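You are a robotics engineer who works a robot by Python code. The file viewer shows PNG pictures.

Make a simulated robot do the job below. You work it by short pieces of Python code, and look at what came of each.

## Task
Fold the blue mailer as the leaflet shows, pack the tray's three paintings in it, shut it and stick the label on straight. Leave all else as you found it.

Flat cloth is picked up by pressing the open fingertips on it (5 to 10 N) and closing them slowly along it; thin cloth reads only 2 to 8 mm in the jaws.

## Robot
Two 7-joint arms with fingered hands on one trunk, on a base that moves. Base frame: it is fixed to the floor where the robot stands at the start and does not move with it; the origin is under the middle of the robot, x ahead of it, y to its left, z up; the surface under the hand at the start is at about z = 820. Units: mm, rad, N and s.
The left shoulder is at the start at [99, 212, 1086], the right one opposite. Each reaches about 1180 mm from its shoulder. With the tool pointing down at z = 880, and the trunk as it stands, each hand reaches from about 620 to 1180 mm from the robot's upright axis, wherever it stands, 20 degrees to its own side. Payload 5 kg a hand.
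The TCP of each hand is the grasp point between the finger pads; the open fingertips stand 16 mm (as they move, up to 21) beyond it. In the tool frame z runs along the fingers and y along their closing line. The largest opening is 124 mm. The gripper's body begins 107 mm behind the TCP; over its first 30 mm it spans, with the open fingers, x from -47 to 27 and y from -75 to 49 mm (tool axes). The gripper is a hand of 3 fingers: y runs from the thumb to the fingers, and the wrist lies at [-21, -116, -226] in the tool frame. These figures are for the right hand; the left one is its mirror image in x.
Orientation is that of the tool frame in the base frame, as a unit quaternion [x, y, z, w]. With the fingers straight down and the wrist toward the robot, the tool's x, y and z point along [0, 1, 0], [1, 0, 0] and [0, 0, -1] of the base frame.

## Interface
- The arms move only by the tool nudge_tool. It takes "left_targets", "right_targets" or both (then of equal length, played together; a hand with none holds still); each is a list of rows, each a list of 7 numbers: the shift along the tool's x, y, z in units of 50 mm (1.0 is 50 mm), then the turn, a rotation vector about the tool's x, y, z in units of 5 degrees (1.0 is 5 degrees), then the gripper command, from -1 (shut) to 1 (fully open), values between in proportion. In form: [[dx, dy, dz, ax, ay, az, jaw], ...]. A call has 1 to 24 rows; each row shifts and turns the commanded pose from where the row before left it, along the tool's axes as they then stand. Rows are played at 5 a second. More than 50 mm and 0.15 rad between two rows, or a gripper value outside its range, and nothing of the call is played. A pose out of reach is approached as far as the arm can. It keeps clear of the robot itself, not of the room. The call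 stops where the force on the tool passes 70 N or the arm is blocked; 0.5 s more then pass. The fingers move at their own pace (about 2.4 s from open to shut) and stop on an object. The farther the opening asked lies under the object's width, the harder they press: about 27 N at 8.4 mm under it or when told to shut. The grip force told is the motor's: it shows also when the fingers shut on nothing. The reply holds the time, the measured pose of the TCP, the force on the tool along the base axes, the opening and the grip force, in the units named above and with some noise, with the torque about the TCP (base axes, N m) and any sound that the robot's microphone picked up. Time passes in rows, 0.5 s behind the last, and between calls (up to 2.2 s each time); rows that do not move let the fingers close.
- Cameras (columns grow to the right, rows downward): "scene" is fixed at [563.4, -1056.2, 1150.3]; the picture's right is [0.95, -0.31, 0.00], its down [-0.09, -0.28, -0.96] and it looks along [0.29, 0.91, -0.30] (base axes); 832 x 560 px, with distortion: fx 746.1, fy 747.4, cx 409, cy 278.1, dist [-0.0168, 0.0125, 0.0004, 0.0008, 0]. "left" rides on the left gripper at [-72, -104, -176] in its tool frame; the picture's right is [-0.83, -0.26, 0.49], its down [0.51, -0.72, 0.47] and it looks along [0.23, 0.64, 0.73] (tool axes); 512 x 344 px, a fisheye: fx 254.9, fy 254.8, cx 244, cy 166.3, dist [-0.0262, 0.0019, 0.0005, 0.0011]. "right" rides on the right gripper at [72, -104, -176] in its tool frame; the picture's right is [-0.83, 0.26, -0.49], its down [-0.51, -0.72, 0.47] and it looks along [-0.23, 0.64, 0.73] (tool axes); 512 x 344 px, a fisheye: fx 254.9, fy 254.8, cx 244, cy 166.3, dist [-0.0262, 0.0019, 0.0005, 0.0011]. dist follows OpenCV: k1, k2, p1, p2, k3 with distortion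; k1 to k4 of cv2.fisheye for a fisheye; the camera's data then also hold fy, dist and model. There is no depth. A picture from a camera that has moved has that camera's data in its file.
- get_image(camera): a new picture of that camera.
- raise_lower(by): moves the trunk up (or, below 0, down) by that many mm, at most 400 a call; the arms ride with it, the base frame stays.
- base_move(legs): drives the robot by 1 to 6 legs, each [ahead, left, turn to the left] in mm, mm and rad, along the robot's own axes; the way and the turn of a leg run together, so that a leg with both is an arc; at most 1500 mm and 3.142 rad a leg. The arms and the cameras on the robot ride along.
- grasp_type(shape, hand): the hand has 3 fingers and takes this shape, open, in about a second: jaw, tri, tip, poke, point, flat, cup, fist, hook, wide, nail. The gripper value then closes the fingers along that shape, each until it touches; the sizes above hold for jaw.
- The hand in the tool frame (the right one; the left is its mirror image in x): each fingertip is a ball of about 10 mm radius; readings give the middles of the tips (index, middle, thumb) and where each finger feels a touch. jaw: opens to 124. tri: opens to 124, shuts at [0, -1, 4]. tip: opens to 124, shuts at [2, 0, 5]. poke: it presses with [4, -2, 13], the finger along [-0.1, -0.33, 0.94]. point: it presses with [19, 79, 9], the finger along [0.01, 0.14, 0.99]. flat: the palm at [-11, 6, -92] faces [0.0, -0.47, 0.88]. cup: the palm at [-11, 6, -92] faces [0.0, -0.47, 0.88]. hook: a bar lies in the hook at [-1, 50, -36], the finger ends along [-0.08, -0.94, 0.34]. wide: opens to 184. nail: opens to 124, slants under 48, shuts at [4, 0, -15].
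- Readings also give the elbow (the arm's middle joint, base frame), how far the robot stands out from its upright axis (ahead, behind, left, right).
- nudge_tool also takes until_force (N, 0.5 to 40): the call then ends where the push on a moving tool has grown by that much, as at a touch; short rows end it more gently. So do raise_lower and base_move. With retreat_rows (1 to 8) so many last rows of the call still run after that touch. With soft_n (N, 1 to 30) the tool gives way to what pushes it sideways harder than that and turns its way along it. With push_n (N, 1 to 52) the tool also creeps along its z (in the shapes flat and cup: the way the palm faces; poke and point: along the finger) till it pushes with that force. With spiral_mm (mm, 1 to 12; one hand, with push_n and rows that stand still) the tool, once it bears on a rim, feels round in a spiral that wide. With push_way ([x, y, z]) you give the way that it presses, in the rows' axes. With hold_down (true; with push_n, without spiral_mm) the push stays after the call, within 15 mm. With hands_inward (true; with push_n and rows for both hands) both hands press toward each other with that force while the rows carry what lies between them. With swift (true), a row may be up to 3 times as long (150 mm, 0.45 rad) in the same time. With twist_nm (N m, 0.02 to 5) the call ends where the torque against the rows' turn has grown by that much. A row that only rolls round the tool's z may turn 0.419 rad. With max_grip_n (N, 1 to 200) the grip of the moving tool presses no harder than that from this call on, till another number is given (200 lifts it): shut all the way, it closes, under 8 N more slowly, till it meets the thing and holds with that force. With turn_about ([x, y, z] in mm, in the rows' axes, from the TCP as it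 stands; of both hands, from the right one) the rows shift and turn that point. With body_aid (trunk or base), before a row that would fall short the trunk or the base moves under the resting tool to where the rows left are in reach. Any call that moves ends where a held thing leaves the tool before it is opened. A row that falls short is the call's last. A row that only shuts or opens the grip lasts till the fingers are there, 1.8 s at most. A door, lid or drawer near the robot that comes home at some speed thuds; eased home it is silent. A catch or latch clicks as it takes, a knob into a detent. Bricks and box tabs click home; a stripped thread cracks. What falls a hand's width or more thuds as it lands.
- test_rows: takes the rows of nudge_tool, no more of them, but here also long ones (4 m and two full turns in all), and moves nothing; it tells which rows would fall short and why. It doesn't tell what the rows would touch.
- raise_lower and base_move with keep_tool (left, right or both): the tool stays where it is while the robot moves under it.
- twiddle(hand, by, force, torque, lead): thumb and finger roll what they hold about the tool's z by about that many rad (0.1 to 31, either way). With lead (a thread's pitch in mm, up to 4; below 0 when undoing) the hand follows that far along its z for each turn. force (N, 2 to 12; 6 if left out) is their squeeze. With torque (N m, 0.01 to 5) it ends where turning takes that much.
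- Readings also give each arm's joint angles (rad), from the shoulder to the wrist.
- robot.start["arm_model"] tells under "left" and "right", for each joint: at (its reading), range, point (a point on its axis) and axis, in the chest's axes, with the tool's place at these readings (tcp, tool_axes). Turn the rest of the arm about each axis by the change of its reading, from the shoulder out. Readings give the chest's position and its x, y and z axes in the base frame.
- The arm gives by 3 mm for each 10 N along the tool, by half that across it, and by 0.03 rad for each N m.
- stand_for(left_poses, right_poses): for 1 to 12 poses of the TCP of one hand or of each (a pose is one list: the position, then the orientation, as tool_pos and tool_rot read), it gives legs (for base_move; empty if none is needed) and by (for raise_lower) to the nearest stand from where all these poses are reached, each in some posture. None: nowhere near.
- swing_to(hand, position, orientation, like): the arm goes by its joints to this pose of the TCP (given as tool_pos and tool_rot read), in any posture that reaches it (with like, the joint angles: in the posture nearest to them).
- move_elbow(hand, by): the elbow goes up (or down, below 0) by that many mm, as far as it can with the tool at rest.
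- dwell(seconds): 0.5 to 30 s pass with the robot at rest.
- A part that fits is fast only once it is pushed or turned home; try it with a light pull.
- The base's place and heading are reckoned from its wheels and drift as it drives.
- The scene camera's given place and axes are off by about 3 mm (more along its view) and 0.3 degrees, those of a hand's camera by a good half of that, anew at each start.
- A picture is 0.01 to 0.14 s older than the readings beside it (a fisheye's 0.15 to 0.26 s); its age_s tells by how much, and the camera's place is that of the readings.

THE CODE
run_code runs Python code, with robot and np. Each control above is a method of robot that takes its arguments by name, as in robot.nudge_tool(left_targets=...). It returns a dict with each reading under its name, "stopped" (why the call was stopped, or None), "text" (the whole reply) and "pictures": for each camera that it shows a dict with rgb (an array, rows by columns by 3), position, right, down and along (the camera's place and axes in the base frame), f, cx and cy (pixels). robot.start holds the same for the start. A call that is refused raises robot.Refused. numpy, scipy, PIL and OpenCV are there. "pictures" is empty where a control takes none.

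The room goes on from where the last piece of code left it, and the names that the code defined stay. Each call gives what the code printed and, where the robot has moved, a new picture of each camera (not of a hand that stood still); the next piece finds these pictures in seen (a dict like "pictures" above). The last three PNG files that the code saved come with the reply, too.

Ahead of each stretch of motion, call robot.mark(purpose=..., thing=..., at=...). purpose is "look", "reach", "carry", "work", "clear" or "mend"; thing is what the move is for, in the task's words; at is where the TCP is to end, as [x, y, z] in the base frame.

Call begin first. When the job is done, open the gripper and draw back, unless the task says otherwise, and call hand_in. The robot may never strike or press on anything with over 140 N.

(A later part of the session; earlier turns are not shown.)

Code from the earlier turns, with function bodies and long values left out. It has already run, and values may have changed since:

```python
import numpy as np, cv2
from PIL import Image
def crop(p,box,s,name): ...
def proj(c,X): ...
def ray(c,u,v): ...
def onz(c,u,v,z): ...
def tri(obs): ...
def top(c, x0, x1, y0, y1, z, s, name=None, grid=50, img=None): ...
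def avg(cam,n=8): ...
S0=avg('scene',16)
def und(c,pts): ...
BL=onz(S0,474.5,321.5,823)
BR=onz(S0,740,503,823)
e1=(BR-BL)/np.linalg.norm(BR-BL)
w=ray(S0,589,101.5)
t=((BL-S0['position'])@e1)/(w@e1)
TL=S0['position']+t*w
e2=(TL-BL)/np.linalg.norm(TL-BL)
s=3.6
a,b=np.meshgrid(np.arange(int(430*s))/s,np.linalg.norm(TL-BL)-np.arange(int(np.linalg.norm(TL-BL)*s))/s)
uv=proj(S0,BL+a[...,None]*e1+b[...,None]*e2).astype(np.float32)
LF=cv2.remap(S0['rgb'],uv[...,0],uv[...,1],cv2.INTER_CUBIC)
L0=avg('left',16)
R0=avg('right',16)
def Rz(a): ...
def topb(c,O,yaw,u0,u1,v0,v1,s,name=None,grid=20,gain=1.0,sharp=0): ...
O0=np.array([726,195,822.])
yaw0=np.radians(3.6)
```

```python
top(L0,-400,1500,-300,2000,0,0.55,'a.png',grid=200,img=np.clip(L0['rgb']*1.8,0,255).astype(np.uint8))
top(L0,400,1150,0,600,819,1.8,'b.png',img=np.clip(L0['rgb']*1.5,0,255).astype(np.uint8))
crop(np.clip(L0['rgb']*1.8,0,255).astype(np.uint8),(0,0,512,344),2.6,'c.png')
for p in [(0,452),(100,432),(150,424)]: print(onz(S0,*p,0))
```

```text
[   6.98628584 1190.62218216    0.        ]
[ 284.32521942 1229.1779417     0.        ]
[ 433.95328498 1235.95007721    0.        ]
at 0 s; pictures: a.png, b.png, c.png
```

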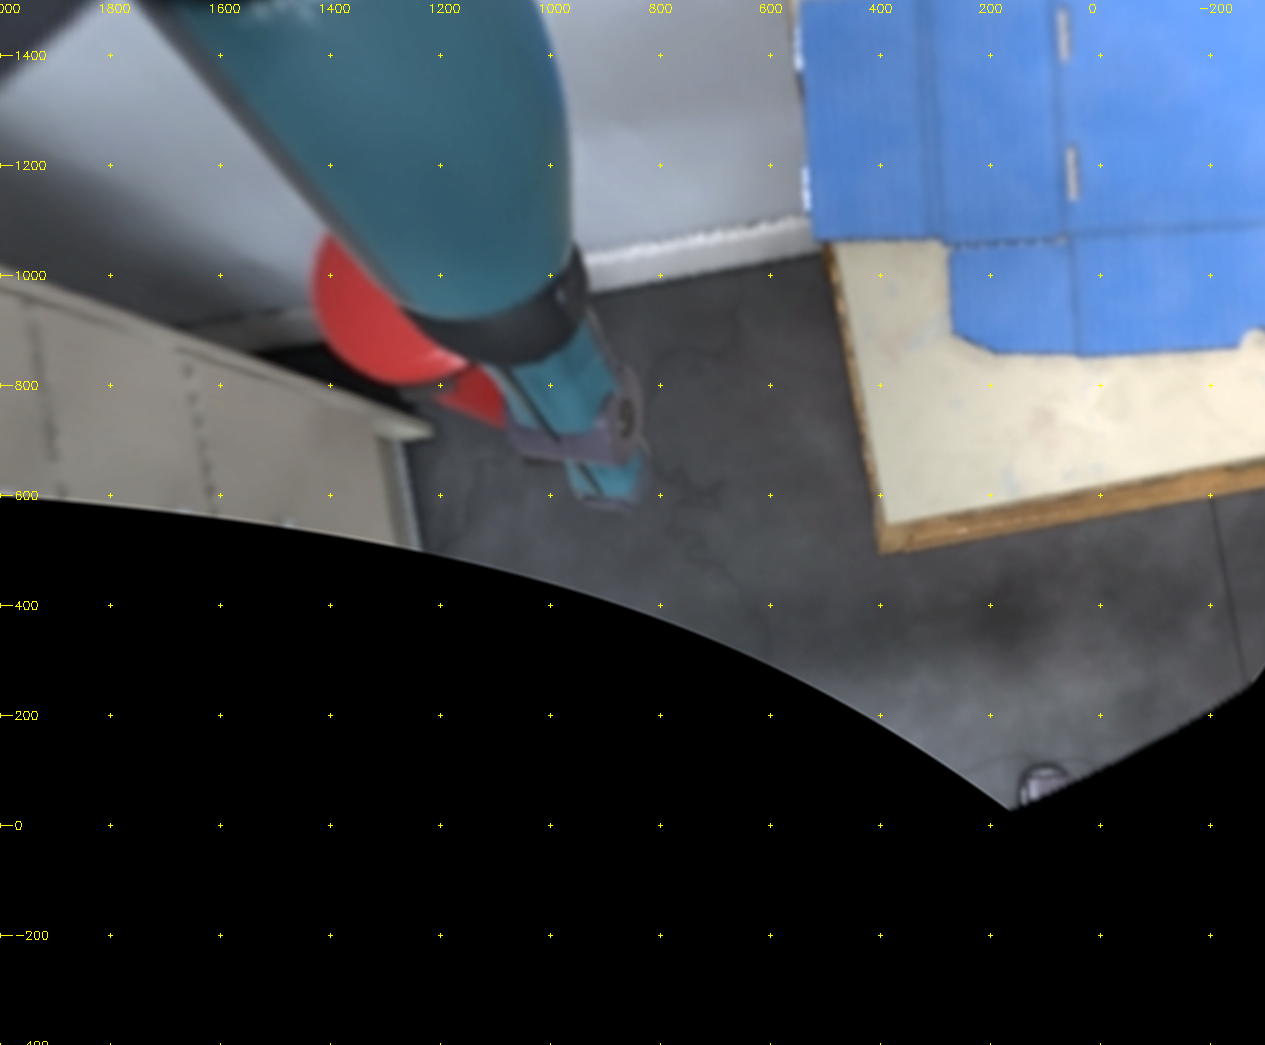

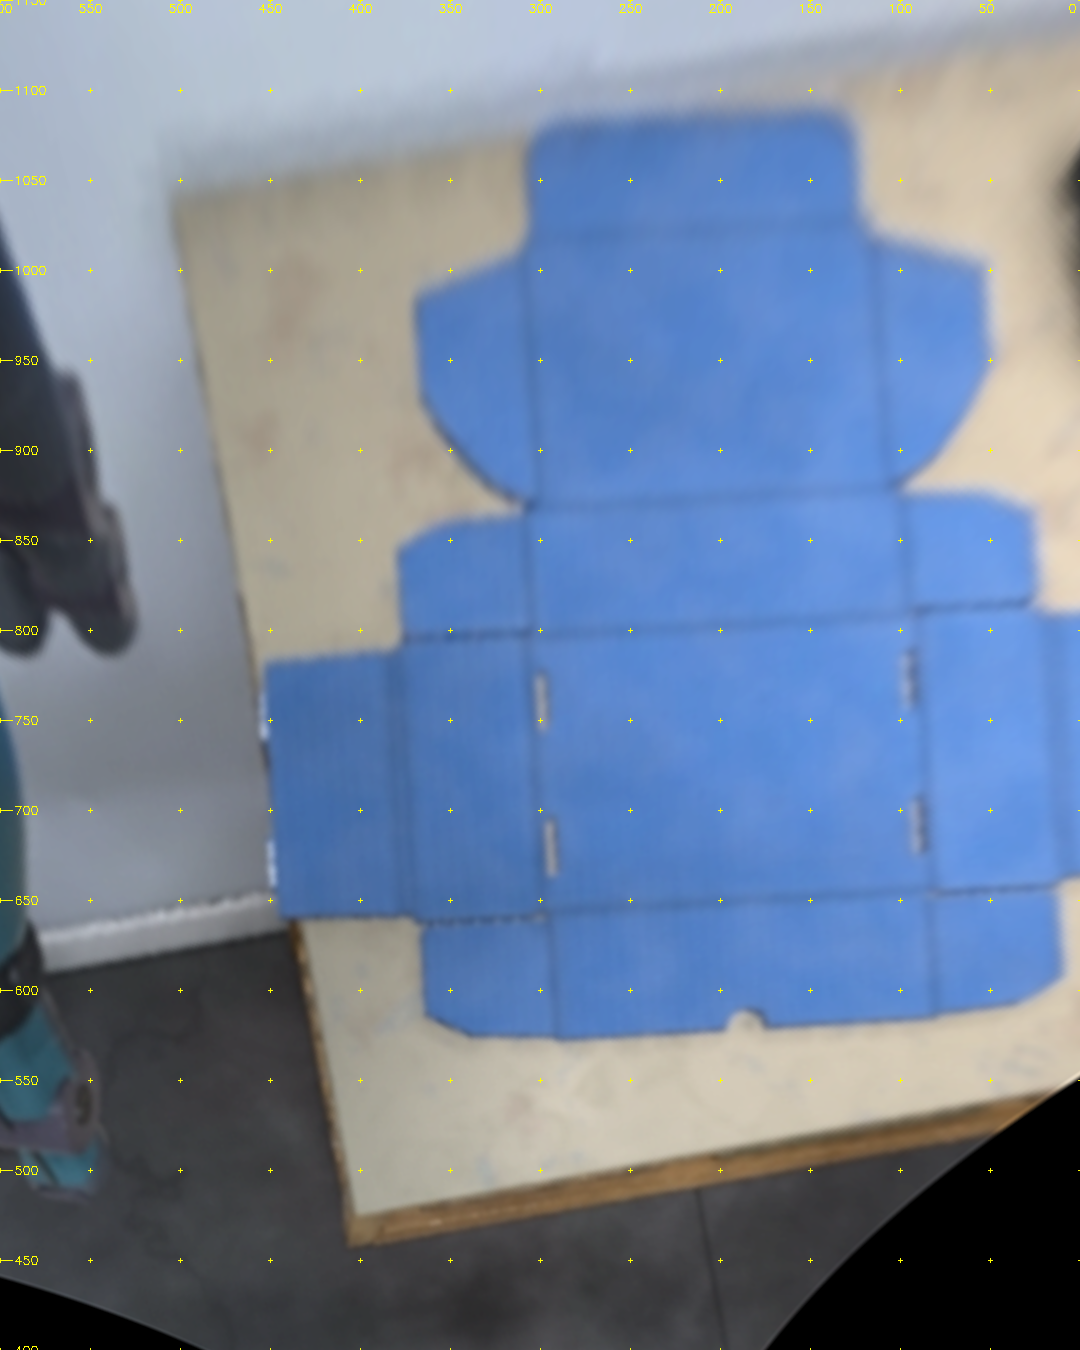

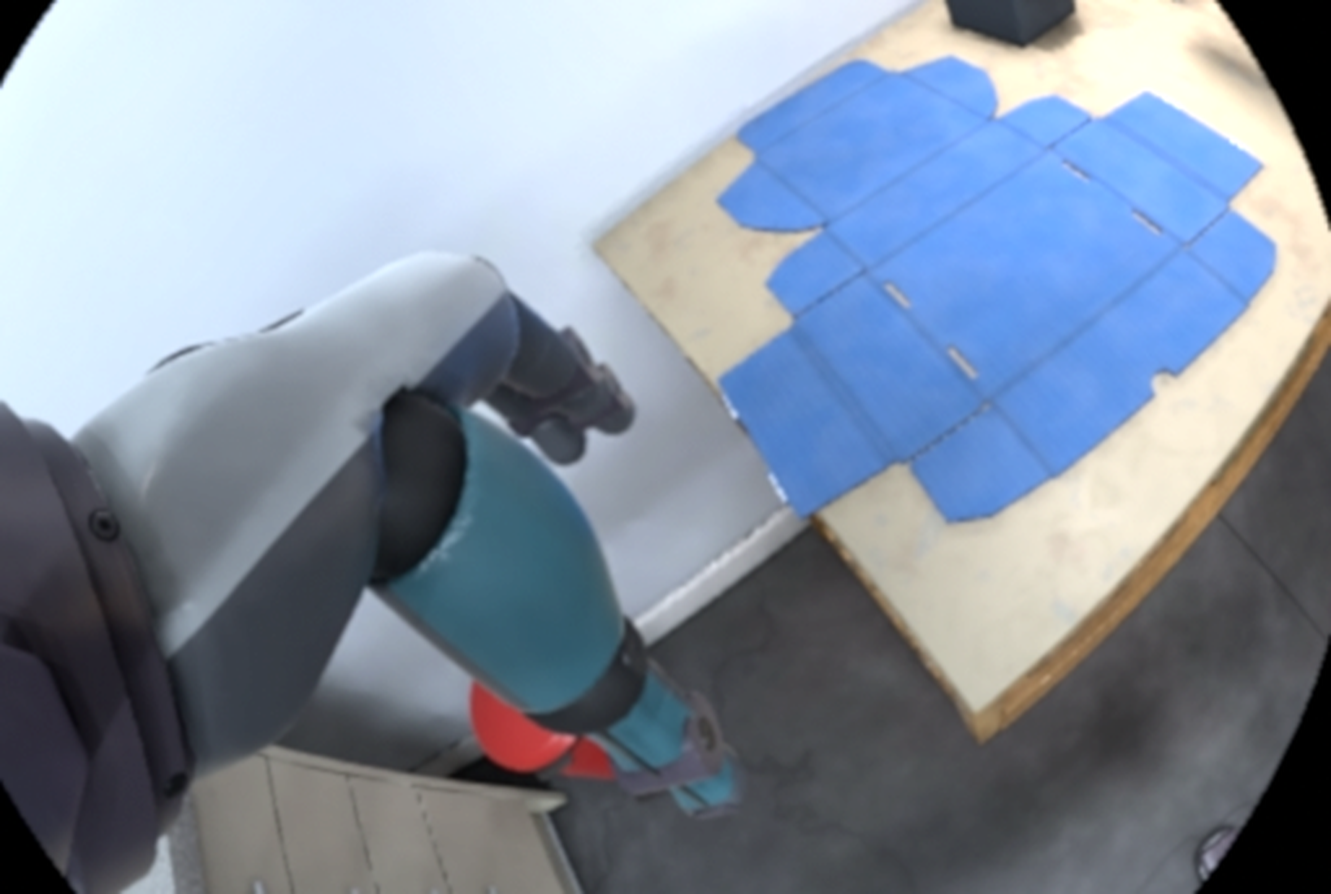

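```python
from scipy.spatial.transform import Rotation as Rot, Slerp
st=robot.start
def pose(r,h): return np.array(r[h+'_tool_pos'],float), Rot.from_quat(r[h+'_tool_rot']).as_matrix()
p,R=pose(st,'right')
def ontoolx(c,u,v,p,R,x):
    w=ray(c,u,v); n=R[:,0]; t=((p+n*x-c['position'])@n)/(w@n); return R.T@(c['position']+t*w-p)
Z=lambda a,b:(240+a/6-0.5+1/12,b/6-0.5+1/12)
for n,(a,b,x) in dict(mtip=(965,908,-16.6),mdip=(1017,810,-27),mpip=(1010,625,-27),mmcp=(830,395,-17),itip=(900,880,9),idip=(910,795,-2),ipip=(858,643,-2),imcp=(750,420,12),ttip=(245,918,0),tip_=(287,778,-10),tm=(345,557,-12),tb=(400,290,0),palmtop=(830,310,-20),ptop2=(450,20,-20),pbot=(230,230,-20),pbot2=(620,410,0)).items():
    print(n,ontoolx(S0,*Z(a,b),p,R,x).round(0))
print(proj(S0,p+R@np.array([-16.6,72.1,4.6])),Z(965,908),proj(S0,p+R@np.array([-0.5,-72.3,2])),Z(245,918))
AM=st['arm_model']
def chest(r): return np.array(r['chest position'],float), np.array(r['chest axes'],float).T
def fk(h,q,ch,full=False):
    m=AM[h]; T=np.eye(4); pts=[]; axs=[]
    for i in range(7):
        a=np.array(m['axis'][i]); a=a/np.linalg.norm(a); pt=np.array(m['point'][i])
        pts.append(T[:3,:3]@pt+T[:3,3]); axs.append(T[:3,:3]@a)
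        Ri=Rot.from_rotvec(a*(q[i]-m['at'][i])).as_matrix(); Ti=np.eye(4); Ti[:3,:3]=Ri; Ti[:3,3]=pt-Ri@pt; T=T@Ti
    P_=T[:3,:3]@np.array(m['tcp'])+T[:3,3]; R_=T[:3,:3]@np.array(m['tool_axes']).T
    cp,cR=ch
    if full: return cp+cR@P_, cR@R_, np.array(pts)@cR.T+cp, np.array(axs)@cR.T
    return cp+cR@P_, cR@R_
for h in ('left','right'):
    a,b,pts,axs=fk(h,st[h+'_joint angles'],chest(st),True); print(a.round(1),b.round(2),pts.round(0),((pts-a)@b).round(0)[4:],(axs@b).round(2)[4:])
```

```text
mtip [-17.  67.   2.]
mdip [-27.  75. -18.]
mpip [-27.  73. -54.]
mmcp [-17.  40. -97.]
itip [ 9. 61. -1.]
idip [ -2.  60. -19.]
ipip [ -2.  49. -49.]
imcp [ 12.  32. -92.]
ttip [ -0. -75.   0.]
tip_ [-10. -67. -27.]
tm [-12. -54. -68.]
tb [  -0.  -40. -117.]
palmtop [ -20.   39. -113.]
ptop2 [ -20.  -32. -164.]
pbot [ -20.  -74. -127.]
pbot2 [ -0.   2. -94.]
[404.37675032 152.75030748] (400.4166666666667, 150.91666666666669) [282.61760013 153.84061926] (280.41666666666663, 152.58333333333334)
[ 546.6  480.9 1029.6] [[-0.  1. -0.]
 [ 1.  0. -0.]
 [-0. -0. -1.]] [[  99.  127. 1088.]
 [  99.  210. 1088.]
 [ 100.  349. 1049.]
 [ 131.  677.  981.]
 [ 239.  642. 1072.]
 [ 431.  502. 1255.]
 [ 464.  502. 1211.]] [[ 162. -307.  -42.]
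 [  21. -116. -225.]
 [  21.  -83. -182.]] [[ 0.47 -0.64  0.61]
 [-0.88 -0.38  0.28]
 [ 0.   -0.6  -0.8 ]]
[ 765.  -178.6 1034.7] [[ 0.  1. -0.]
 [ 1. -0.  0.]
 [ 0. -0. -1.]] [[  99. -129. 1088.]
 [  99. -213. 1088.]
 [ 209. -288. 1034.]
 [ 487. -449.  932.]
 [ 562. -377. 1034.]
 [ 649. -200. 1260.]
 [ 682. -200. 1216.]] [[-199. -203.    0.]
 [ -21. -116. -225.]
 [ -21.  -83. -182.]] [[ 0.59  0.29 -0.75]
 [-0.76  0.52 -0.39]
 [-0.    0.6   0.8 ]]
at 0 s; pictures: none, as the robot has not moved
```

```python
from scipy.optimize import least_squares
def unit(v): v=np.asarray(v,float); return v/np.linalg.norm(v)
def ori(z,y):
    z=unit(z); y=np.asarray(y,float); y=unit(y-z*(y@z)); return np.column_stack([np.cross(y,z),y,z])
def rot(ax,deg): return Rot.from_rotvec(unit(ax)*np.radians(deg)).as_matrix()
def ikstep(h,q,ch,p,R,n=60,qpref=None):
    lim=np.array(AM[h]['range']); q=np.array(q,float)
    for i in range(n):
        a,b,pts,axs=fk(h,q,ch,True)
        e=np.r_[(p-a)/300,Rot.from_matrix(R@b.T).as_rotvec()]
        J=np.vstack([np.cross(axs,a-pts).T/300,axs.T])
        m=np.minimum(q-lim[:,0],lim[:,1]-q); w=np.clip(m/0.3,0.05,1)
        Jw=J*w; dq=w*(Jw.T@np.linalg.solve(Jw@Jw.T+1e-4*np.eye(6),e))
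        s=np.abs(dq).max(); dq*=min(1,0.3/max(s,1e-9))
        q=np.clip(q+dq,lim[:,0],lim[:,1])
        if np.linalg.norm(e)<1e-3: break
    return q,np.linalg.norm(e)
def ikall(h,ch,p,R,N=40,seed=0):
    rg=np.random.default_rng(seed); lim=np.array(AM[h]['range']); out=[]
    for i in range(N):
        q0=rg.uniform(lim[:,0],lim[:,1]); q0[:4]=np.array(AM[h]['at'])[:4]+rg.normal(0,0.6,4); q0=np.clip(q0,lim[:,0]+.05,lim[:,1]-.05)
        q,e=ikstep(h,q0,ch,p,R,40)
        if e<2e-3: out.append((q,fk(h,q,ch,True)[2][3],np.minimum(q-lim[:,0],lim[:,1]-q).min()))
    return out
TC=np.array([474,403,819.]); TY=np.radians(10); RT=Rz(TY)
Bc=TC+RT@np.array([48,-100,2.5]); print(Bc)
def chest_at(x,y,th,dz=0):
    cp,cR=chest(st); return Rz(th)@(cp-[3.8,-1.9,0])+[x,y,dz], Rz(th)@cR
ch=chest_at(-210,181,TY)
def bp(u,v,h): return Bc+RT@np.array([u,v,h],float)
cands={'Rhold':('right',bp(10,-45,14),RT@rot([0,1,0],-15)@ori([0,0,-1],[0,1,0])),
'Lfront thumb':('left',bp(-125,60,60),RT@ori([1,-.3,0],[0,0,1])),
'Lfront palmup':('left',bp(-125,60,60),RT@ori([1,-.5,0],[0,0,-1])),
'Lback0':('left',bp(215,115,50),RT@ori([0,-1,0],[0,0,-1])),
'Lback1':('left',bp(30,85,60),RT@ori([0,-1,-.3],[1,0,0])),
'Lside0':('left',bp(0,160,50),RT@ori([0,-1,0],[0,0,1])),
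'Lside1':('left',bp(0,100,30),RT@ori([0,0,-1],[0,-1,0])),
'Rear':('right',bp(0,-160,40),RT@ori([0,1,-.6],[1,0,0]))}
np.set_printoptions(suppress=True,linewidth=160,precision=2)
for k,(h,p,R) in cands.items():
    o=ikall(h,ch,p,R,30); o=[x for x in o if x[0][5]<0] or o; o.sort(key=lambda x:x[1][2])
    print(k,len(o))
    for x in o[::max(1,len(o)//4)]: print('   ',x[0].round(2),(RT.T@(x[1]-Bc)).round(0),round(x[2],2))
```

```text
[538.63558991 312.85433723 821.5       ]
Rhold 10
    [ 1.32 -0.03 -0.08  1.77  0.73 -2.01 -1.1 ] [-334. -194.  -81.] 0.0
    [ 1.35  0.18 -0.27  1.77  0.95 -1.84 -0.94] [-326. -285.  -66.] 0.17
    [ 1.55  0.53 -0.71  1.77  1.3  -1.45 -0.76] [-310. -433.   32.] 0.56
    [ 1.84  0.71 -1.14  1.77  1.52 -1.14 -0.71] [-300. -497.  143.] 0.74
    [ 2.29  0.75 -1.75  1.77  1.82 -0.78 -0.75] [-292. -512.  292.] 0.68
Lfront thumb 8
    [ 0.4   0.06 -0.2   2.24  2.86 -0.23 -2.81] [-742.  232. -207.] 0.0
    [ 0.51  0.4  -0.44  2.24 -2.08 -0.41  2.24] [-685.  385. -181.] 0.27
    [ 0.53  0.44 -0.47  2.24 -2.02 -0.44  2.2 ] [-677.  400. -175.] 0.27
    [ 0.96  0.82 -1.02  2.24 -1.63 -0.97  1.99] [-535.  540.  -60.] 0.27
Lfront palmup 0
Lback0 3
    [ 1.74 -0.04  0.49  0.81  0.51 -2.    1.59] [-222.  212.   81.] 0.01
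    [ 1.74  0.35 -0.51  0.81  1.55 -1.63  1.81] [-243.  362.   92.] 0.37
    [ 1.83  0.45 -0.85  0.81  1.85 -1.5   1.8 ] [-244.  397.  127.] 0.51
Lback1 12
    [ 1.16 -0.28  0.46  1.86  0.8  -1.68  0.41] [-404.   96. -120.] 0.12
    [-1.15  2.11  1.49  1.86  2.69 -0.06  0.08] [-397.  606.  205.] 0.0
    [-1.14  2.11  1.47  1.86  2.85 -0.05 -0.08] [-396.  606.  209.] 0.01
    [ 2.08  1.03 -1.77  1.86 -2.63 -0.06 -0.85] [-391.  605.  226.] 0.23
Lside0 6
    [ 1.15  0.08  0.27  1.28  2.2  -1.66 -1.21] [-399.  261. -131.] 0.35
    [ 1.15  0.06  0.3   1.28  2.18 -1.68 -1.2 ] [-397.  254. -130.] 0.33
    [ 1.27 -0.16  0.68  1.28  1.85 -1.93 -1.08] [-357.  156.  -98.] 0.08
    [ 1.48  0.79 -1.09  1.28 -2.86 -1.38 -1.99] [-384.  529.   39.] 0.0
    [ 1.49  0.79 -1.11  1.28 -2.85 -1.38 -2.  ] [-383.  531.   43.] 0.01
    [ 1.49  0.79 -1.12  1.28 -2.84 -1.38 -2.  ] [-383.  531.   44.] 0.02
Lside1 7
    [ 1.46  0.31 -0.33  1.62  1.24 -1.92 -0.79] [-302.  348.  -17.] 0.09
    [ 1.65  0.59 -0.75  1.62  1.56 -1.57 -0.73] [-301.  459.   73.] 0.44
    [-0.76  2.38  1.3   1.62  2.2  -0.97 -0.93] [-297.  517.  321.] 0.18
    [-0.75  2.39  1.28  1.62  2.21 -0.96 -0.94] [-297.  516.  325.] 0.18
    [-0.56  2.45  0.99  1.62  2.46 -0.84 -1.09] [-296.  494.  390.] 0.11
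    [-0.55  2.46  0.97  1.62  2.48 -0.83 -1.1 ] [-296.  492.  395.] 0.11
    [-0.4   2.57  0.72  1.62  2.78 -0.74 -1.31] [-295.  453.  455.] 0.0
Rear 14
    [ 1.07  0.04  0.31  1.93  0.91 -1.65  0.49] [-429. -241. -151.] 0.35
    [ 1.17  0.93 -0.5   1.93  1.41 -0.75  0.89] [-484. -584.   25.] 0.58
    [ 1.59  1.14 -1.1   1.93  1.58 -0.44  0.93] [-468. -633.  149.] 0.58
    [ 2.49  1.11 -2.22  1.93  2.84 -0.06 -0.09] [-428. -625.  313.] 0.02
    [ 2.55  1.08 -2.29  1.93 -2.81 -0.06 -0.7 ] [-423. -621.  327.] 0.06
at 0 s; pictures: none, as the robot has not moved
```

```python
LAST=dict(st); CMD={}
def upd(r,show=True):
    global LAST
    LAST=dict(LAST); LAST.update({k:v for k,v in r.items() if k!='pictures'})
    if show: print(r['text'])
    return r
robot.mark(purpose='reach',thing='blue mailer',at=[574,139,1033])
r=upd(robot.base_move(legs=[[-197,201,0.1745]]))
```

```text
time: 2.8
left_tool_pos: [243.3, 748.7, 1029.2]
left_tool_rot: [0.643, 0.766, 0.0, -0.001]
left_ft_force: [0.0, 0.5, -0.5]
left_wrist_torque: [-0.01, 0.01, -0.02]
left_grip_width: 123.5
left_grip_force: 0.1
left_shape: jaw
left_fingertips: [[-8.9, 71.2, 3.4], [16.1, 71.7, 4.7], [0.0, -72.2, 1.7]]
left_joint angles: [0.649, 1.302, 0.609, 2.225, 1.377, -1.676, 0.489]
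left_elbow: [-200.7, 867.5, 975.9]
right_tool_pos: [573.7, 135.9, 1033.8]
right_tool_rot: [0.643, 0.766, 0.0, 0.0]
right_ft_force: [-0.5, 0.4, -0.6]
right_wrist_torque: [-0.01, 0.03, 0.0]
right_grip_width: 123.9
right_grip_force: 0.1
right_shape: jaw
right_fingertips: [[8.8, 71.6, 3.4], [-16.6, 72.1, 4.6], [-0.5, -72.3, 2.0]]
right_joint angles: [1.745, 0.553, -0.525, 1.95, 0.773, -2.011, 0.712]
right_elbow: [348.4, -179.8, 930.3]
trunk travel left (down, up): [-275.0, 288.0]
robot x, y, heading: [-212.0, 176.1, 0.175]
stands out: [860.0, 297.0, 766.0, 540.0]
chest position: [-127.7, 192.4, 1098.0]
chest axes: [[0.7953, 0.14, -0.5898], [-0.1736, 0.9848, -0.0003], [0.5808, 0.1027, 0.8075]]
at 3 s; pictures: scene, right, left
```

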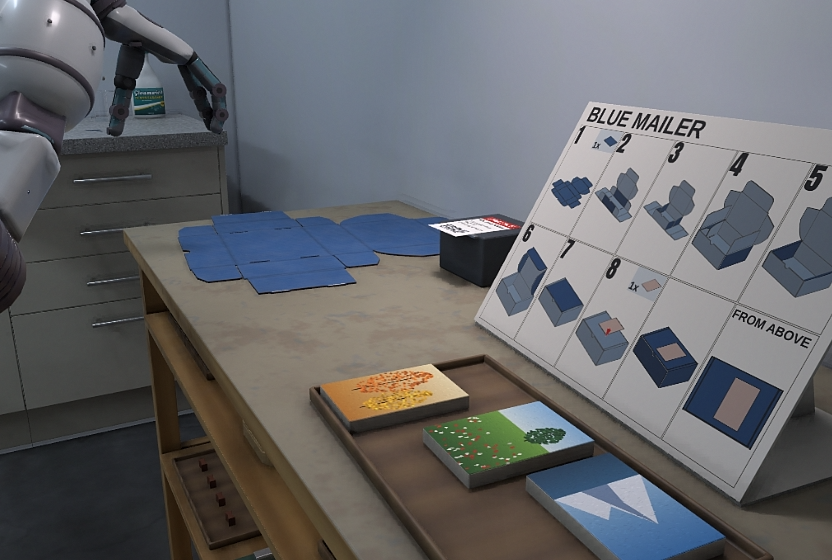

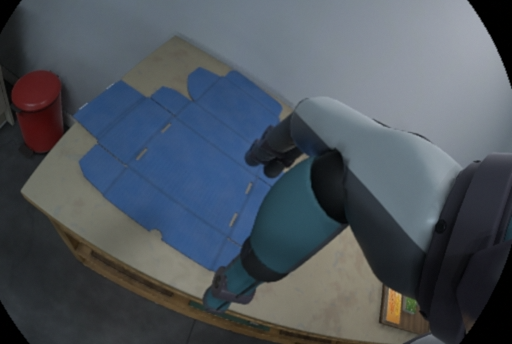

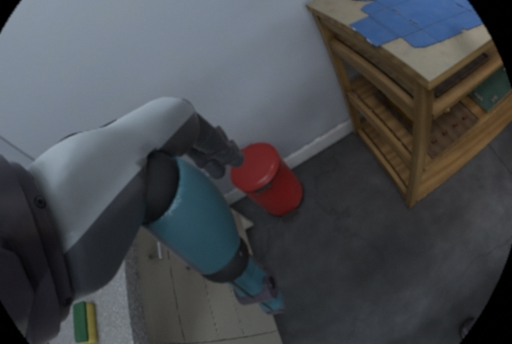

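```python
# mailer model: flat coordinates (u,v), hinges on the mid-plane of a 2.6 mm board
def mir(P,su=1,sv=1): return [(su*a,sv*b) for a,b in P]
ear=[(79,104.3),(144,104.3),(142,152),(129,176),(79,176)]
dust=[(149,96),(289,96),(268,158),(212,158),(190,147),(172,133),(158,117)]
PAN={ # name:(parent, hinge point, outward dir, polygon)
'base':(None,None,None,[(-76,-107.5),(76,-107.5),(76,107.5),(-76,107.5)]),
'F':('base',(-76,0),(-1,0),[(-76,-104.3),(-76,104.3),(-147,104.3),(-147,10),(-140,7),(-137,0),(-140,-7),(-147,-10),(-147,-104.3)]),
'B':('base',(76,0),(1,0),[(76,-104.3),(147,-104.3),(147,104.3),(76,104.3)]),
'FL':('F',(0,104.3),(0,1),mir(ear,-1,1)),'FR':('F',(0,-104.3),(0,-1),mir(ear,-1,-1)),
'BL':('B',(0,104.3),(0,1),mir(ear,1,1)),'BR':('B',(0,-104.3),(0,-1),mir(ear,1,-1)),
'D':('B',(147,0),(1,0),[(147,-96),(295,-96),(295,96),(147,96)]),
'DL':('D',(0,96),(0,1),dust),'DR':('D',(0,-96),(0,-1),mir(dust,1,-1)),
'T':('D',(295,0),(1,0),[(295,-92),(340,-91),(353,-86),(359,-74),(359,74),(353,86),(340,91),(295,92)])}
for n,s_ in (('L',1),('R',-1)):
    PAN[n]=('base',(0,107.5*s_),(0,s_),mir([(-77,107.5),(77,107.5),(77,178),(-77,178)],1,s_))
    PAN[n+'s']=(n,(0,178*s_),(0,s_),mir([(-73,178),(73,178),(73,184.5),(-73,184.5)],1,s_))
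    PAN[n+'i']=(n+'s',(0,184.5*s_),(0,s_),mir([(-73,184.5),(73,184.5),(70.5,253),(-70.5,253)],1,s_))
def boxT(B):
    T={}; M=np.eye(4); M[:3,:3]=Rz(np.radians(B['yaw'])); M[:3,3]=[B['x'],B['y'],B['z']]; T['base']=M
    for n,(par,hp,od,poly) in PAN.items():
        if par is None: continue
        ax=np.cross([od[0],od[1],0],[0,0,1.]); Ri=rot(ax,B.get(n,0)); pt=np.array([hp[0],hp[1],0.])
        M=np.eye(4); M[:3,:3]=Ri; M[:3,3]=pt-Ri@pt; T[n]=T[par]@M
    return T
def ppt(B,n,u,v,w=0):
    M=boxT(B)[n]; return M[:3,:3]@np.array([u,v,w],float)+M[:3,3]
def polys(B,w=0):
    T=boxT(B); return {n:np.array([[a,b,w] for a,b in PAN[n][3]],float)@T[n][:3,:3].T+T[n][:3,3] for n in PAN}
def dense(Pp,n=8,closed=True):
    Q=np.vstack([Pp,Pp[:1]]) if closed else np.asarray(Pp); return np.vstack([np.linspace(Q[i],Q[i+1],n) for i in range(len(Q)-1)])
def tablepoly(): return np.array([TC+RT@np.array([a,b,0.]) for a,b in [(575,0),(0,0),(0,-900)]])
def overlay(c,B,name=None,box=None,s=3,gain=1.5,pts=None,only=None,side=False):
    H,W=c['rgb'].shape[:2]; PP=polys(B,0.7)
    if box is None:
        uv=proj(c,np.vstack(list(PP.values()))); box=[max(0,int(uv[:,0].min())-25),max(0,int(uv[:,1].min())-25),min(W,int(uv[:,0].max())+25),min(H,int(uv[:,1].max())+25)]
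        if box[2]-box[0]<30 or box[3]-box[1]<30: box=[0,0,W,H]
    if s is None: s=min(1400/(box[2]-box[0]),1000/(box[3]-box[1]))
    im=np.clip(c['rgb'][box[1]:box[3],box[0]:box[2]].astype(float)*gain,0,255).astype(np.uint8)
    im=cv2.resize(im,None,fx=s,fy=s,interpolation=cv2.INTER_CUBIC); raw=im.copy()
    f=lambda X:((proj(c,X)-box[:2]+0.5)*s-0.5)
    for n,Pp in PP.items():
        if only and n not in only: continue
        cv2.polylines(im,[np.round(f(dense(Pp))*8).astype(np.int32)],False,(255,255,0),1,cv2.LINE_AA,3)
    cv2.polylines(im,[np.round(f(dense(tablepoly(),30,False))*8).astype(np.int32)],False,(255,0,0),1,cv2.LINE_AA,3)
    if pts is not None:
        for q in f(np.array(pts)): cv2.drawMarker(im,(int(q[0]),int(q[1])),(255,0,255),cv2.MARKER_CROSS,9,1)
    if side: im=np.vstack([raw,im]) if raw.shape[1]>raw.shape[0] else np.hstack([raw,im])
    if name: Image.fromarray(im).save(name); print(name,'box',box,'s',round(s,2))
    return im
def tips(h,r=None):
    r=r or LAST; p,R=pose(r,h); return np.array(r[h+'_fingertips'])@R.T+p
BX=dict(x=725.5,y=195,z=820.7,yaw=3.6)
S1=avg('scene');R1=avg('right');L1=avg('left')
overlay(R1,BX,'a.png',[0,20,330,320],4,pts=tips('right')); overlay(S1,BX,'b.png',[90,90,490,320],3.6,pts=tips('right')); overlay(L1,BX,'c.png',[290,0,512,120],5);
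```

```text
a.png box [0, 20, 330, 320] s 4
b.png box [90, 90, 490, 320] s 3.6
c.png box [290, 0, 512, 120] s 5
at 3 s; pictures: a.png, b.png, c.png
```

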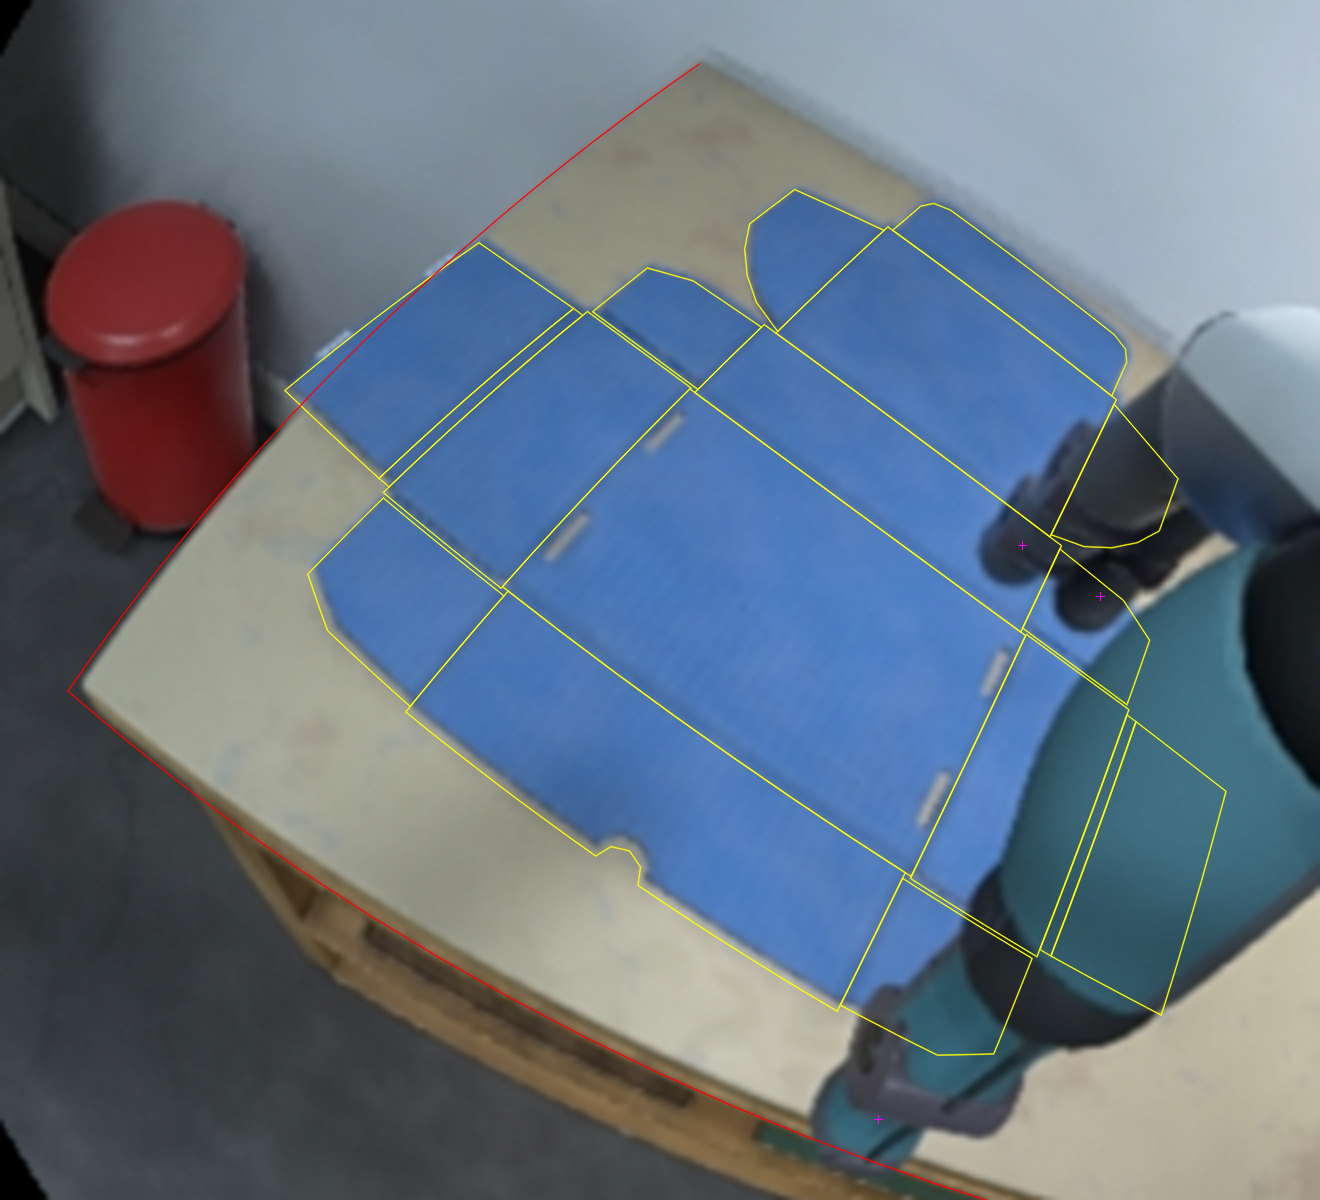

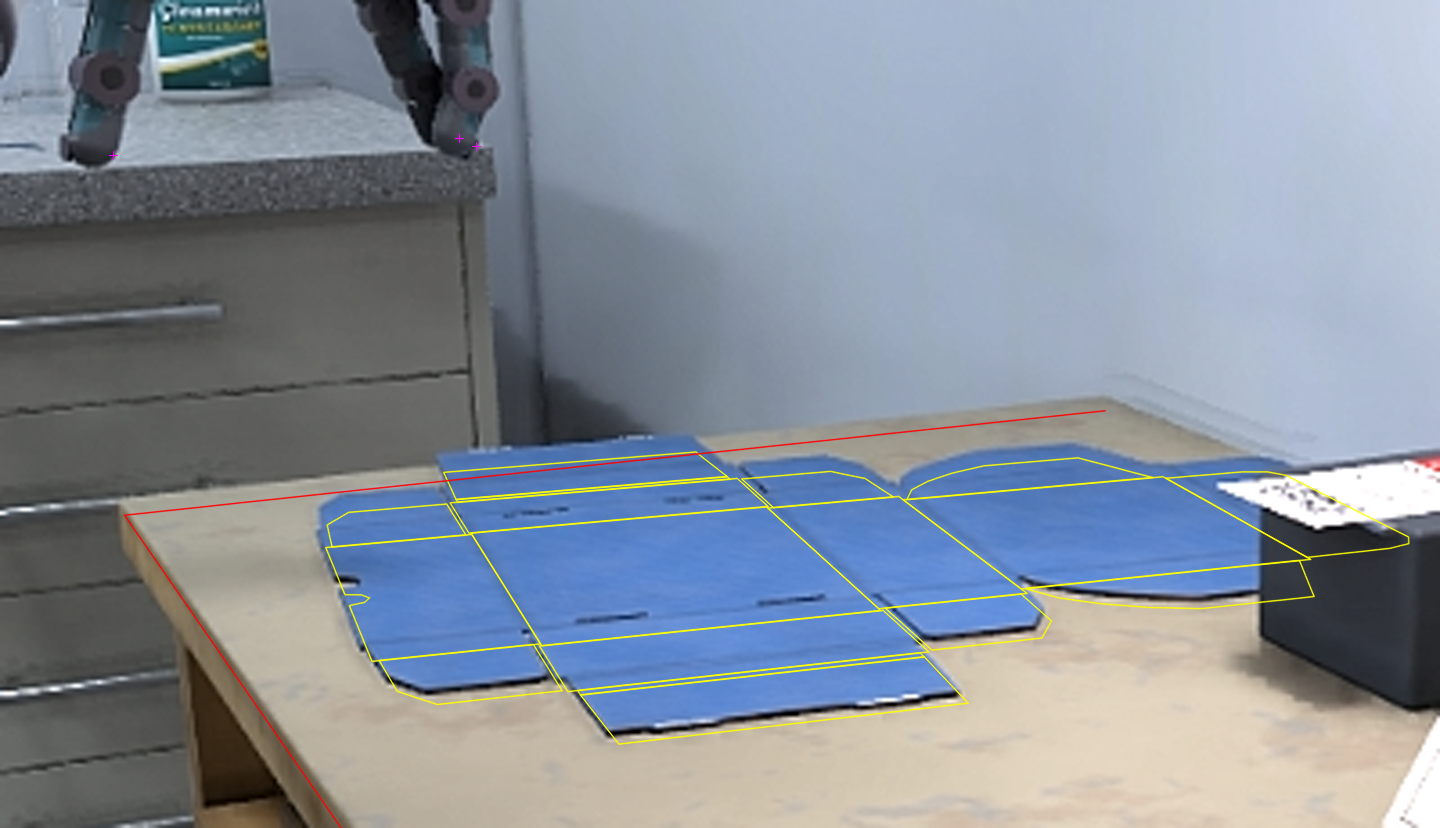

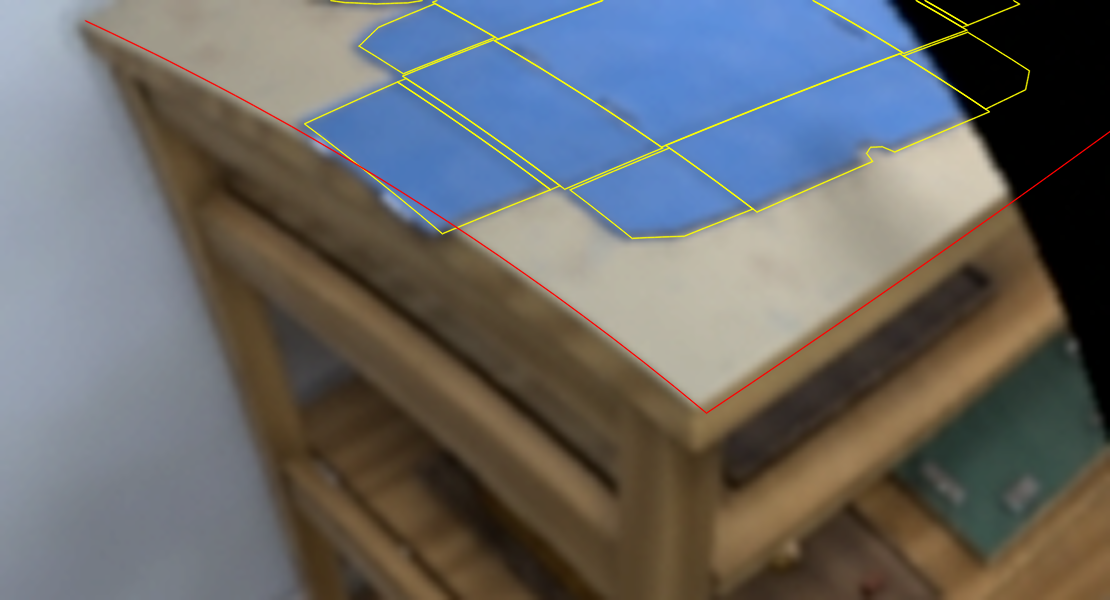

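```python
JAW={'left':1.0,'right':1.0}
def cur(h): return pose(LAST,h)
def interp(p0,R0,j0,wps,step=40,astep=7.5):
    out=[]
    for w in wps:
        p1,R1=np.array(w[0],float),w[1]; j1=w[2] if len(w)>2 and w[2] is not None else j0
        stp=w[3] if len(w)>3 else step
        rv=Rot.from_matrix(R0.T@R1).as_rotvec()
        n=max(1,int(np.ceil(max(np.linalg.norm(p1-p0)/stp,np.degrees(np.linalg.norm(rv))/astep)-1e-6)))
        for i in range(1,n+1):
            t=i/n; out.append((p0+(p1-p0)*t,R0@Rot.from_rotvec(rv*t).as_matrix(),j0+(j1-j0)*t))
        p0,R0,j0=p1,R1,j1
    return out
def torows(p0,R0,path):
    rows=[]
    for p,R,j in path:
        rows.append([float(x) for x in np.r_[R0.T@(p-p0)/50,np.degrees(Rot.from_matrix(R0.T@R).as_rotvec())/5,np.clip(j,-1,1)]]); p0,R0=p,R
    return rows
def start_pose(h): return CMD[h] if h in CMD else cur(h)
def plan(h,wps,**k):
    p,R=start_pose(h); return interp(p,R,JAW[h],wps,**k)
def brief(r):
    s='t=%.1f stopped=%s'%(r['time'],r['stopped'])
    for h in ('left','right'):
        if h+'_tool_pos' in r: s+='\n %s pos %s F %s w %.1f g %.1f elbow %s q %s'%(h,r[h+'_tool_pos'],r[h+'_ft_force'],r[h+'_grip_width'],r[h+'_grip_force'],r[h+'_elbow'],np.round(r[h+'_joint angles'],2))
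    known=('time','left_','right_','trunk','robot x','stands','chest')
    for l in r['text'].split('\n'):
        if not l.startswith(known) or 'touch' in l or 'mean' in l: s+='\n  | '+l
    print(s)
def play(left=None,right=None,quiet=False,**k):
    paths={h:list(P_) for h,P_ in (('left',left),('right',right)) if P_}
    n=max(len(v) for v in paths.values())
    for h in paths: paths[h]+= [paths[h][-1]]*(n-len(paths[h]))
    nc=int(np.ceil(n/24)); cuts=np.linspace(0,n,nc+1).round().astype(int)
    for a,b in zip(cuts[:-1],cuts[1:]):
        args={h+'_targets':torows(*start_pose(h),paths[h][a:b]) for h in paths}
        r=upd(robot.nudge_tool(**args,**k),False)
        odd=r['stopped'] or any(x in k for x in ('push_n','soft_n','turn_about'))
        for h in paths:
            JAW[h]=paths[h][b-1][2]
            if odd or np.linalg.norm(cur(h)[0]-paths[h][b-1][0])>10: CMD.pop(h,None)
            else: CMD[h]=paths[h][b-1][:2]
        if not quiet or r['stopped']: brief(r)
        if r['stopped']: break
    return r
def test(left=None,right=None):
    for h,P_ in (('left',left),('right',right)):
        if not P_: continue
        idx=np.unique(np.linspace(0,len(P_)-1,min(24,len(P_))).round().astype(int))
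        r=robot.test_rows(**{h+'_targets':torows(*start_pose(h),[P_[i] for i in idx])}); print(h,len(P_),'rows:',r['text'])
def simq(h,path,q=None,every=4):
    q=np.array(LAST[h+'_joint angles']) if q is None else q; ch=chest(LAST)
    for i,(p,R,j) in enumerate(path):
        q,e=ikstep(h,q,ch,p,R,15)
        if i%every==0 or i==len(path)-1: print(i,q.round(2),'elbow(table)',(RT.T@(fk(h,q,ch,True)[2][3]-TC)).round(0),'err %.3f'%e)
    return q
def bf(B,u,v,h): return np.array([B['x'],B['y'],B['z']])+Rz(np.radians(B['yaw']))@np.array([u,v,h],float)
def bR(B): return Rz(np.radians(B['yaw']))
BX=dict(x=728,y=194.5,z=820.7,yaw=3.6); TC=np.array([477.5,401,819.])
RH=rot([0,1,0],-15)@ori([0,0,-1],[0,1,0]); print(RH)
pa=plan('right',[(bf(BX,10,-45,75),bR(BX)@RH,0.3)])
test(right=pa); q=simq('right',pa+interp(*pa[-1],[(bf(BX,10,-45,15),bR(BX)@RH)]))
```

```text
[[-0.97  0.    0.26]
 [ 0.    1.    0.  ]
 [-0.26  0.   -0.97]]
right 12 rows: every row is in reach
right fingertips at the last pose, as now bent (base frame): [[729.0, 220.0, 889.0], [753.0, 223.0, 894.0], [746.0, 78.0, 893.0]]
0 [ 1.67  0.47 -0.4   1.93  0.69 -2.01  0.49] elbow(table) [-226. -514.   74.] err 0.000
4 [ 1.53  0.09  0.    1.77  0.43 -2.   -0.38] elbow(table) [-220. -357.    1.] err 0.000
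8 [ 1.59 -0.04  0.21  1.51  0.41 -1.99 -1.03] elbow(table) [-205. -300.   19.] err 0.000
12 [ 1.64 -0.08  0.34  1.26  0.36 -1.99 -1.51] elbow(table) [-194. -284.   41.] err 0.000
13 [ 1.63 -0.15  0.45  1.25  0.22 -1.98 -1.62] elbow(table) [-199. -254.   37.] err 0.000
at 3 s; pictures: scene
```

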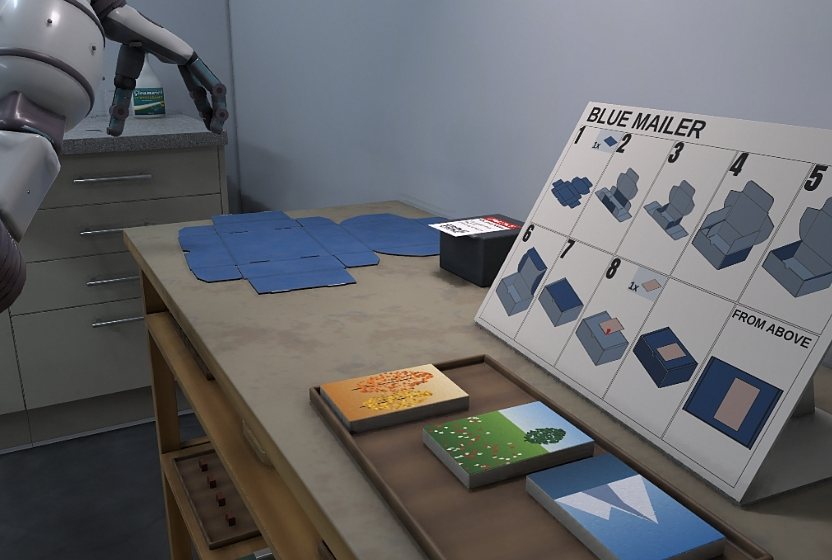

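```python
Bc=TC+RT@np.array([48,-100,1.7]); BF=dict(x=Bc[0],y=Bc[1],z=Bc[2],yaw=10.0); print(BF)
RLup=rot([0,0,1],15)@ori([0,-1,0],[0,0,-1])
pl=plan('left',[(bf(BF,-150,260,70),bR(BF)@RLup,1.0)])
pa=plan('right',[(bf(BX,10,-45,60),bR(BX)@RH,0.3)],astep=6)
test(left=pl,right=pa); q=simq('left',pl)
```

```text
{'x': np.float64(542.135589911279), 'y': np.float64(310.85433722679187), 'z': np.float64(820.7), 'yaw': 10.0}
left 18 rows: every row is in reach
left fingertips at the last pose, as now bent (base frame): [[360.0, 538.0, 820.0], [338.0, 527.0, 820.0], [351.0, 537.0, 963.0]]
right 15 rows: every row is in reach
right fingertips at the last pose, as now bent (base frame): [[729.0, 220.0, 874.0], [753.0, 223.0, 879.0], [746.0, 78.0, 878.0]]
0 [ 0.65  1.34  0.56  2.21  1.42 -1.67  0.61] elbow(table) [-583.  581.  176.] err 0.000
4 [ 0.65  1.5   0.36  2.13  1.64 -1.53  1.05] elbow(table) [-582.  589.  245.] err 0.000
8 [ 0.56  1.64  0.23  2.07  1.9  -1.3   1.39] elbow(table) [-578.  588.  303.] err 0.000
12 [ 0.39  1.69  0.2   2.06  2.14 -1.07  1.65] elbow(table) [-567.  586.  319.] err 0.000
16 [ 0.19  1.71  0.22  2.1   2.38 -0.79  1.86] elbow(table) [-553.  584.  319.] err 0.000
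17 [ 0.13  1.72  0.23  2.12  2.46 -0.71  1.89] elbow(table) [-547.  583.  319.] err 0.000
at 3 s; pictures: scene
```

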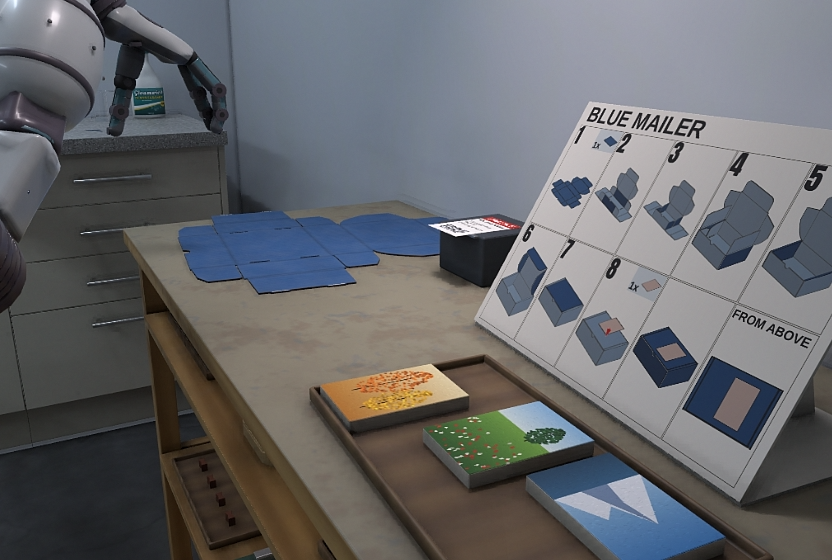

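```python
pl=plan('left',[(bf(BF,-150,255,48),bR(BF)@RLup,1.0)])
pa=plan('right',[(bf(BX,10,-45,45),bR(BX)@RH,0.3)],astep=5)
robot.mark(purpose='reach',thing='blue mailer',at=list(map(float,pa[-1][0])))
r=play(left=pl,right=pa)
print(r['right_fingertips'],tips('right'),r['chest position'])
```

```text
t=6.8 stopped=None
 left pos [351.8, 533.9, 867.8] F [0.1, -0.3, -0.3] w 123.3 g 0.1 elbow [-145.5, 876.0, 1145.6] q [ 0.01  1.75  0.28  2.12  2.5  -0.64  1.82]
 right pos [742.0, 149.5, 864.8] F [0.1, 0.7, 0.3] w 81.3 g 0.1 elbow [349.0, -166.0, 925.4] q [ 1.75  0.54 -0.68  1.25  1.39 -1.45 -1.08]
  | left joints allow a turn about the tool's z of: [5.061, -1.222]
  | right joints allow a turn about the tool's z of: [2.618, -2.094]
[[8.7, 50.0, 4.8], [-14.8, 50.1, 4.6], [-0.5, -51.1, 4.5]] [[731.75 198.94 857.8 ]
 [754.34 200.47 864.09]
 [746.83  98.59 860.7 ]] [-127.4, 192.0, 1098.0]
at 7 s; pictures: scene, right, left
```

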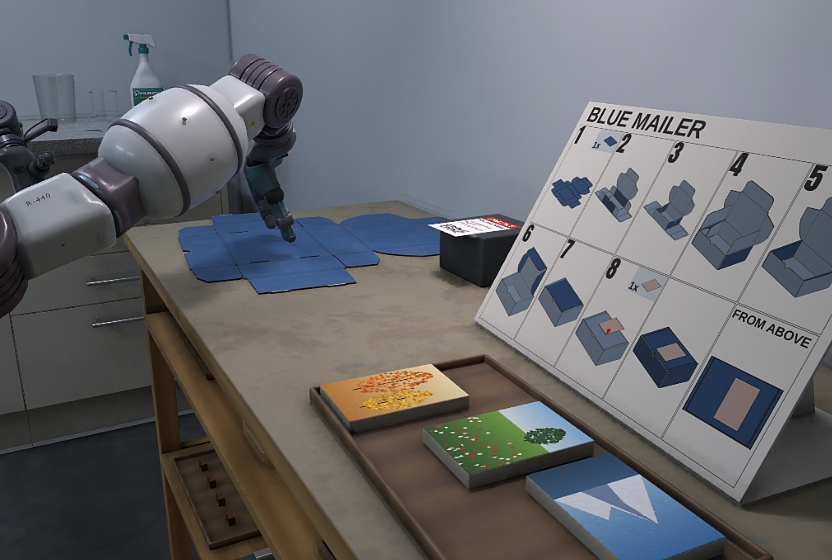

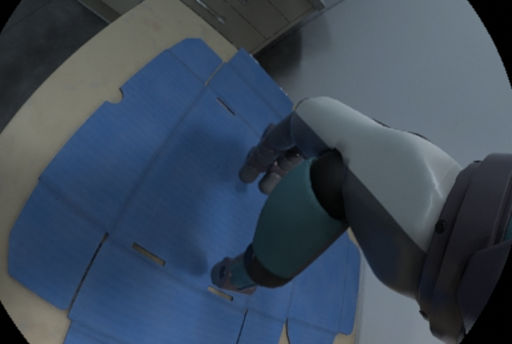

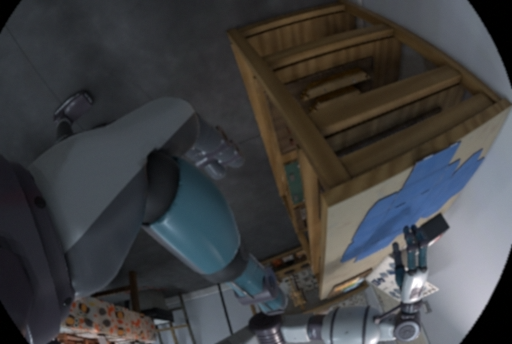

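```python
RH=rot([1,0,0],1.6)@RH
pa=plan('right',[(bf(BX,10,-43,26),bR(BX)@RH,0.3,20),(bf(BX,10,-43,10),bR(BX)@RH,0.3,3)])
robot.mark(purpose='reach',thing='blue mailer',at=list(map(float,bf(BX,10,-43,17))))
r=play(right=pa,until_force=4)
print(r['text']); print(tips('right'))
```

```text
t=8.8 stopped=stopped in row 5 (right hand): the force on the tool changed by as much as was asked; the commanded pose now lies on the row's line, as far along as the tool got
 left pos [351.5, 534.0, 867.7] F [0.0, -0.2, 0.1] w 123.3 g 0.2 elbow [-145.5, 876.0, 1145.6] q [ 0.02  1.75  0.28  2.12  2.5  -0.64  1.82]
 right pos [741.3, 151.3, 840.6] F [-0.1, 0.6, -0.2] w 81.4 g 0.1 elbow [340.8, -166.4, 910.7] q [ 1.71  0.53 -0.67  1.25  1.39 -1.42 -1.1 ]
  | right_touch: [-, -, [4.8, -57.2, 16.3]]
  | right joints allow a turn about the tool's z of: [3.665, -2.094]
  | stopped in row 5 (right hand): the force on the tool changed by as much as was asked; the commanded pose now lies on the row's line, as far along as the tool got
time: 8.8
left_tool_pos: [351.5, 534.0, 867.7]
left_tool_rot: [-0.152, 0.691, -0.69, 0.153]
left_ft_force: [0.0, -0.2, 0.1]
left_wrist_torque: [0.0, 0.0, 0.02]
left_grip_width: 123.3
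left_grip_force: 0.2
left_shape: jaw
left_fingertips: [[-8.9, 71.2, 3.4], [16.1, 71.7, 4.7], [0.0, -72.2, 1.7]]
left_joint angles: [0.016, 1.754, 0.279, 2.115, 2.499, -0.642, 1.82]
left_elbow: [-145.5, 876.0, 1145.6]
right_tool_pos: [741.3, 151.3, 840.6]
right_tool_rot: [-0.03, 0.991, 0.016, 0.13]
right_ft_force: [-0.1, 0.6, -0.2]
right_wrist_torque: [-0.04, 0.02, 0.01]
right_grip_width: 81.4
right_grip_force: 0.1
right_shape: jaw
right_fingertips: [[8.7, 50.0, 4.8], [-14.8, 50.1, 4.6], [-0.5, -51.1, 4.5]]
right_touch: [-, -, [4.8, -57.2, 16.3]]
right_joint angles: [1.709, 0.534, -0.668, 1.251, 1.391, -1.422, -1.098]
right_elbow: [340.8, -166.4, 910.7]
right joints allow a turn about the tool's z of: [3.665, -2.094]
trunk travel left (down, up): [-275.0, 288.0]
robot x, y, heading: [-212.1, 176.2, 0.175]
stands out: [966.0, 297.0, 768.0, 530.0]
chest position: [-127.6, 192.2, 1098.0]
chest axes: [[0.7952, 0.1401, -0.59], [-0.1735, 0.9848, 0.0], [0.581, 0.1024, 0.8074]]
stopped in row 5 (right hand): the force on the tool changed by as much as was asked; the commanded pose now lies on the row's line, as far along as the tool got
[[730.96 200.89 834.91]
 [753.57 202.28 841.18]
 [746.19 100.52 835.16]]
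at 9 s; pictures: scene, right, left
```

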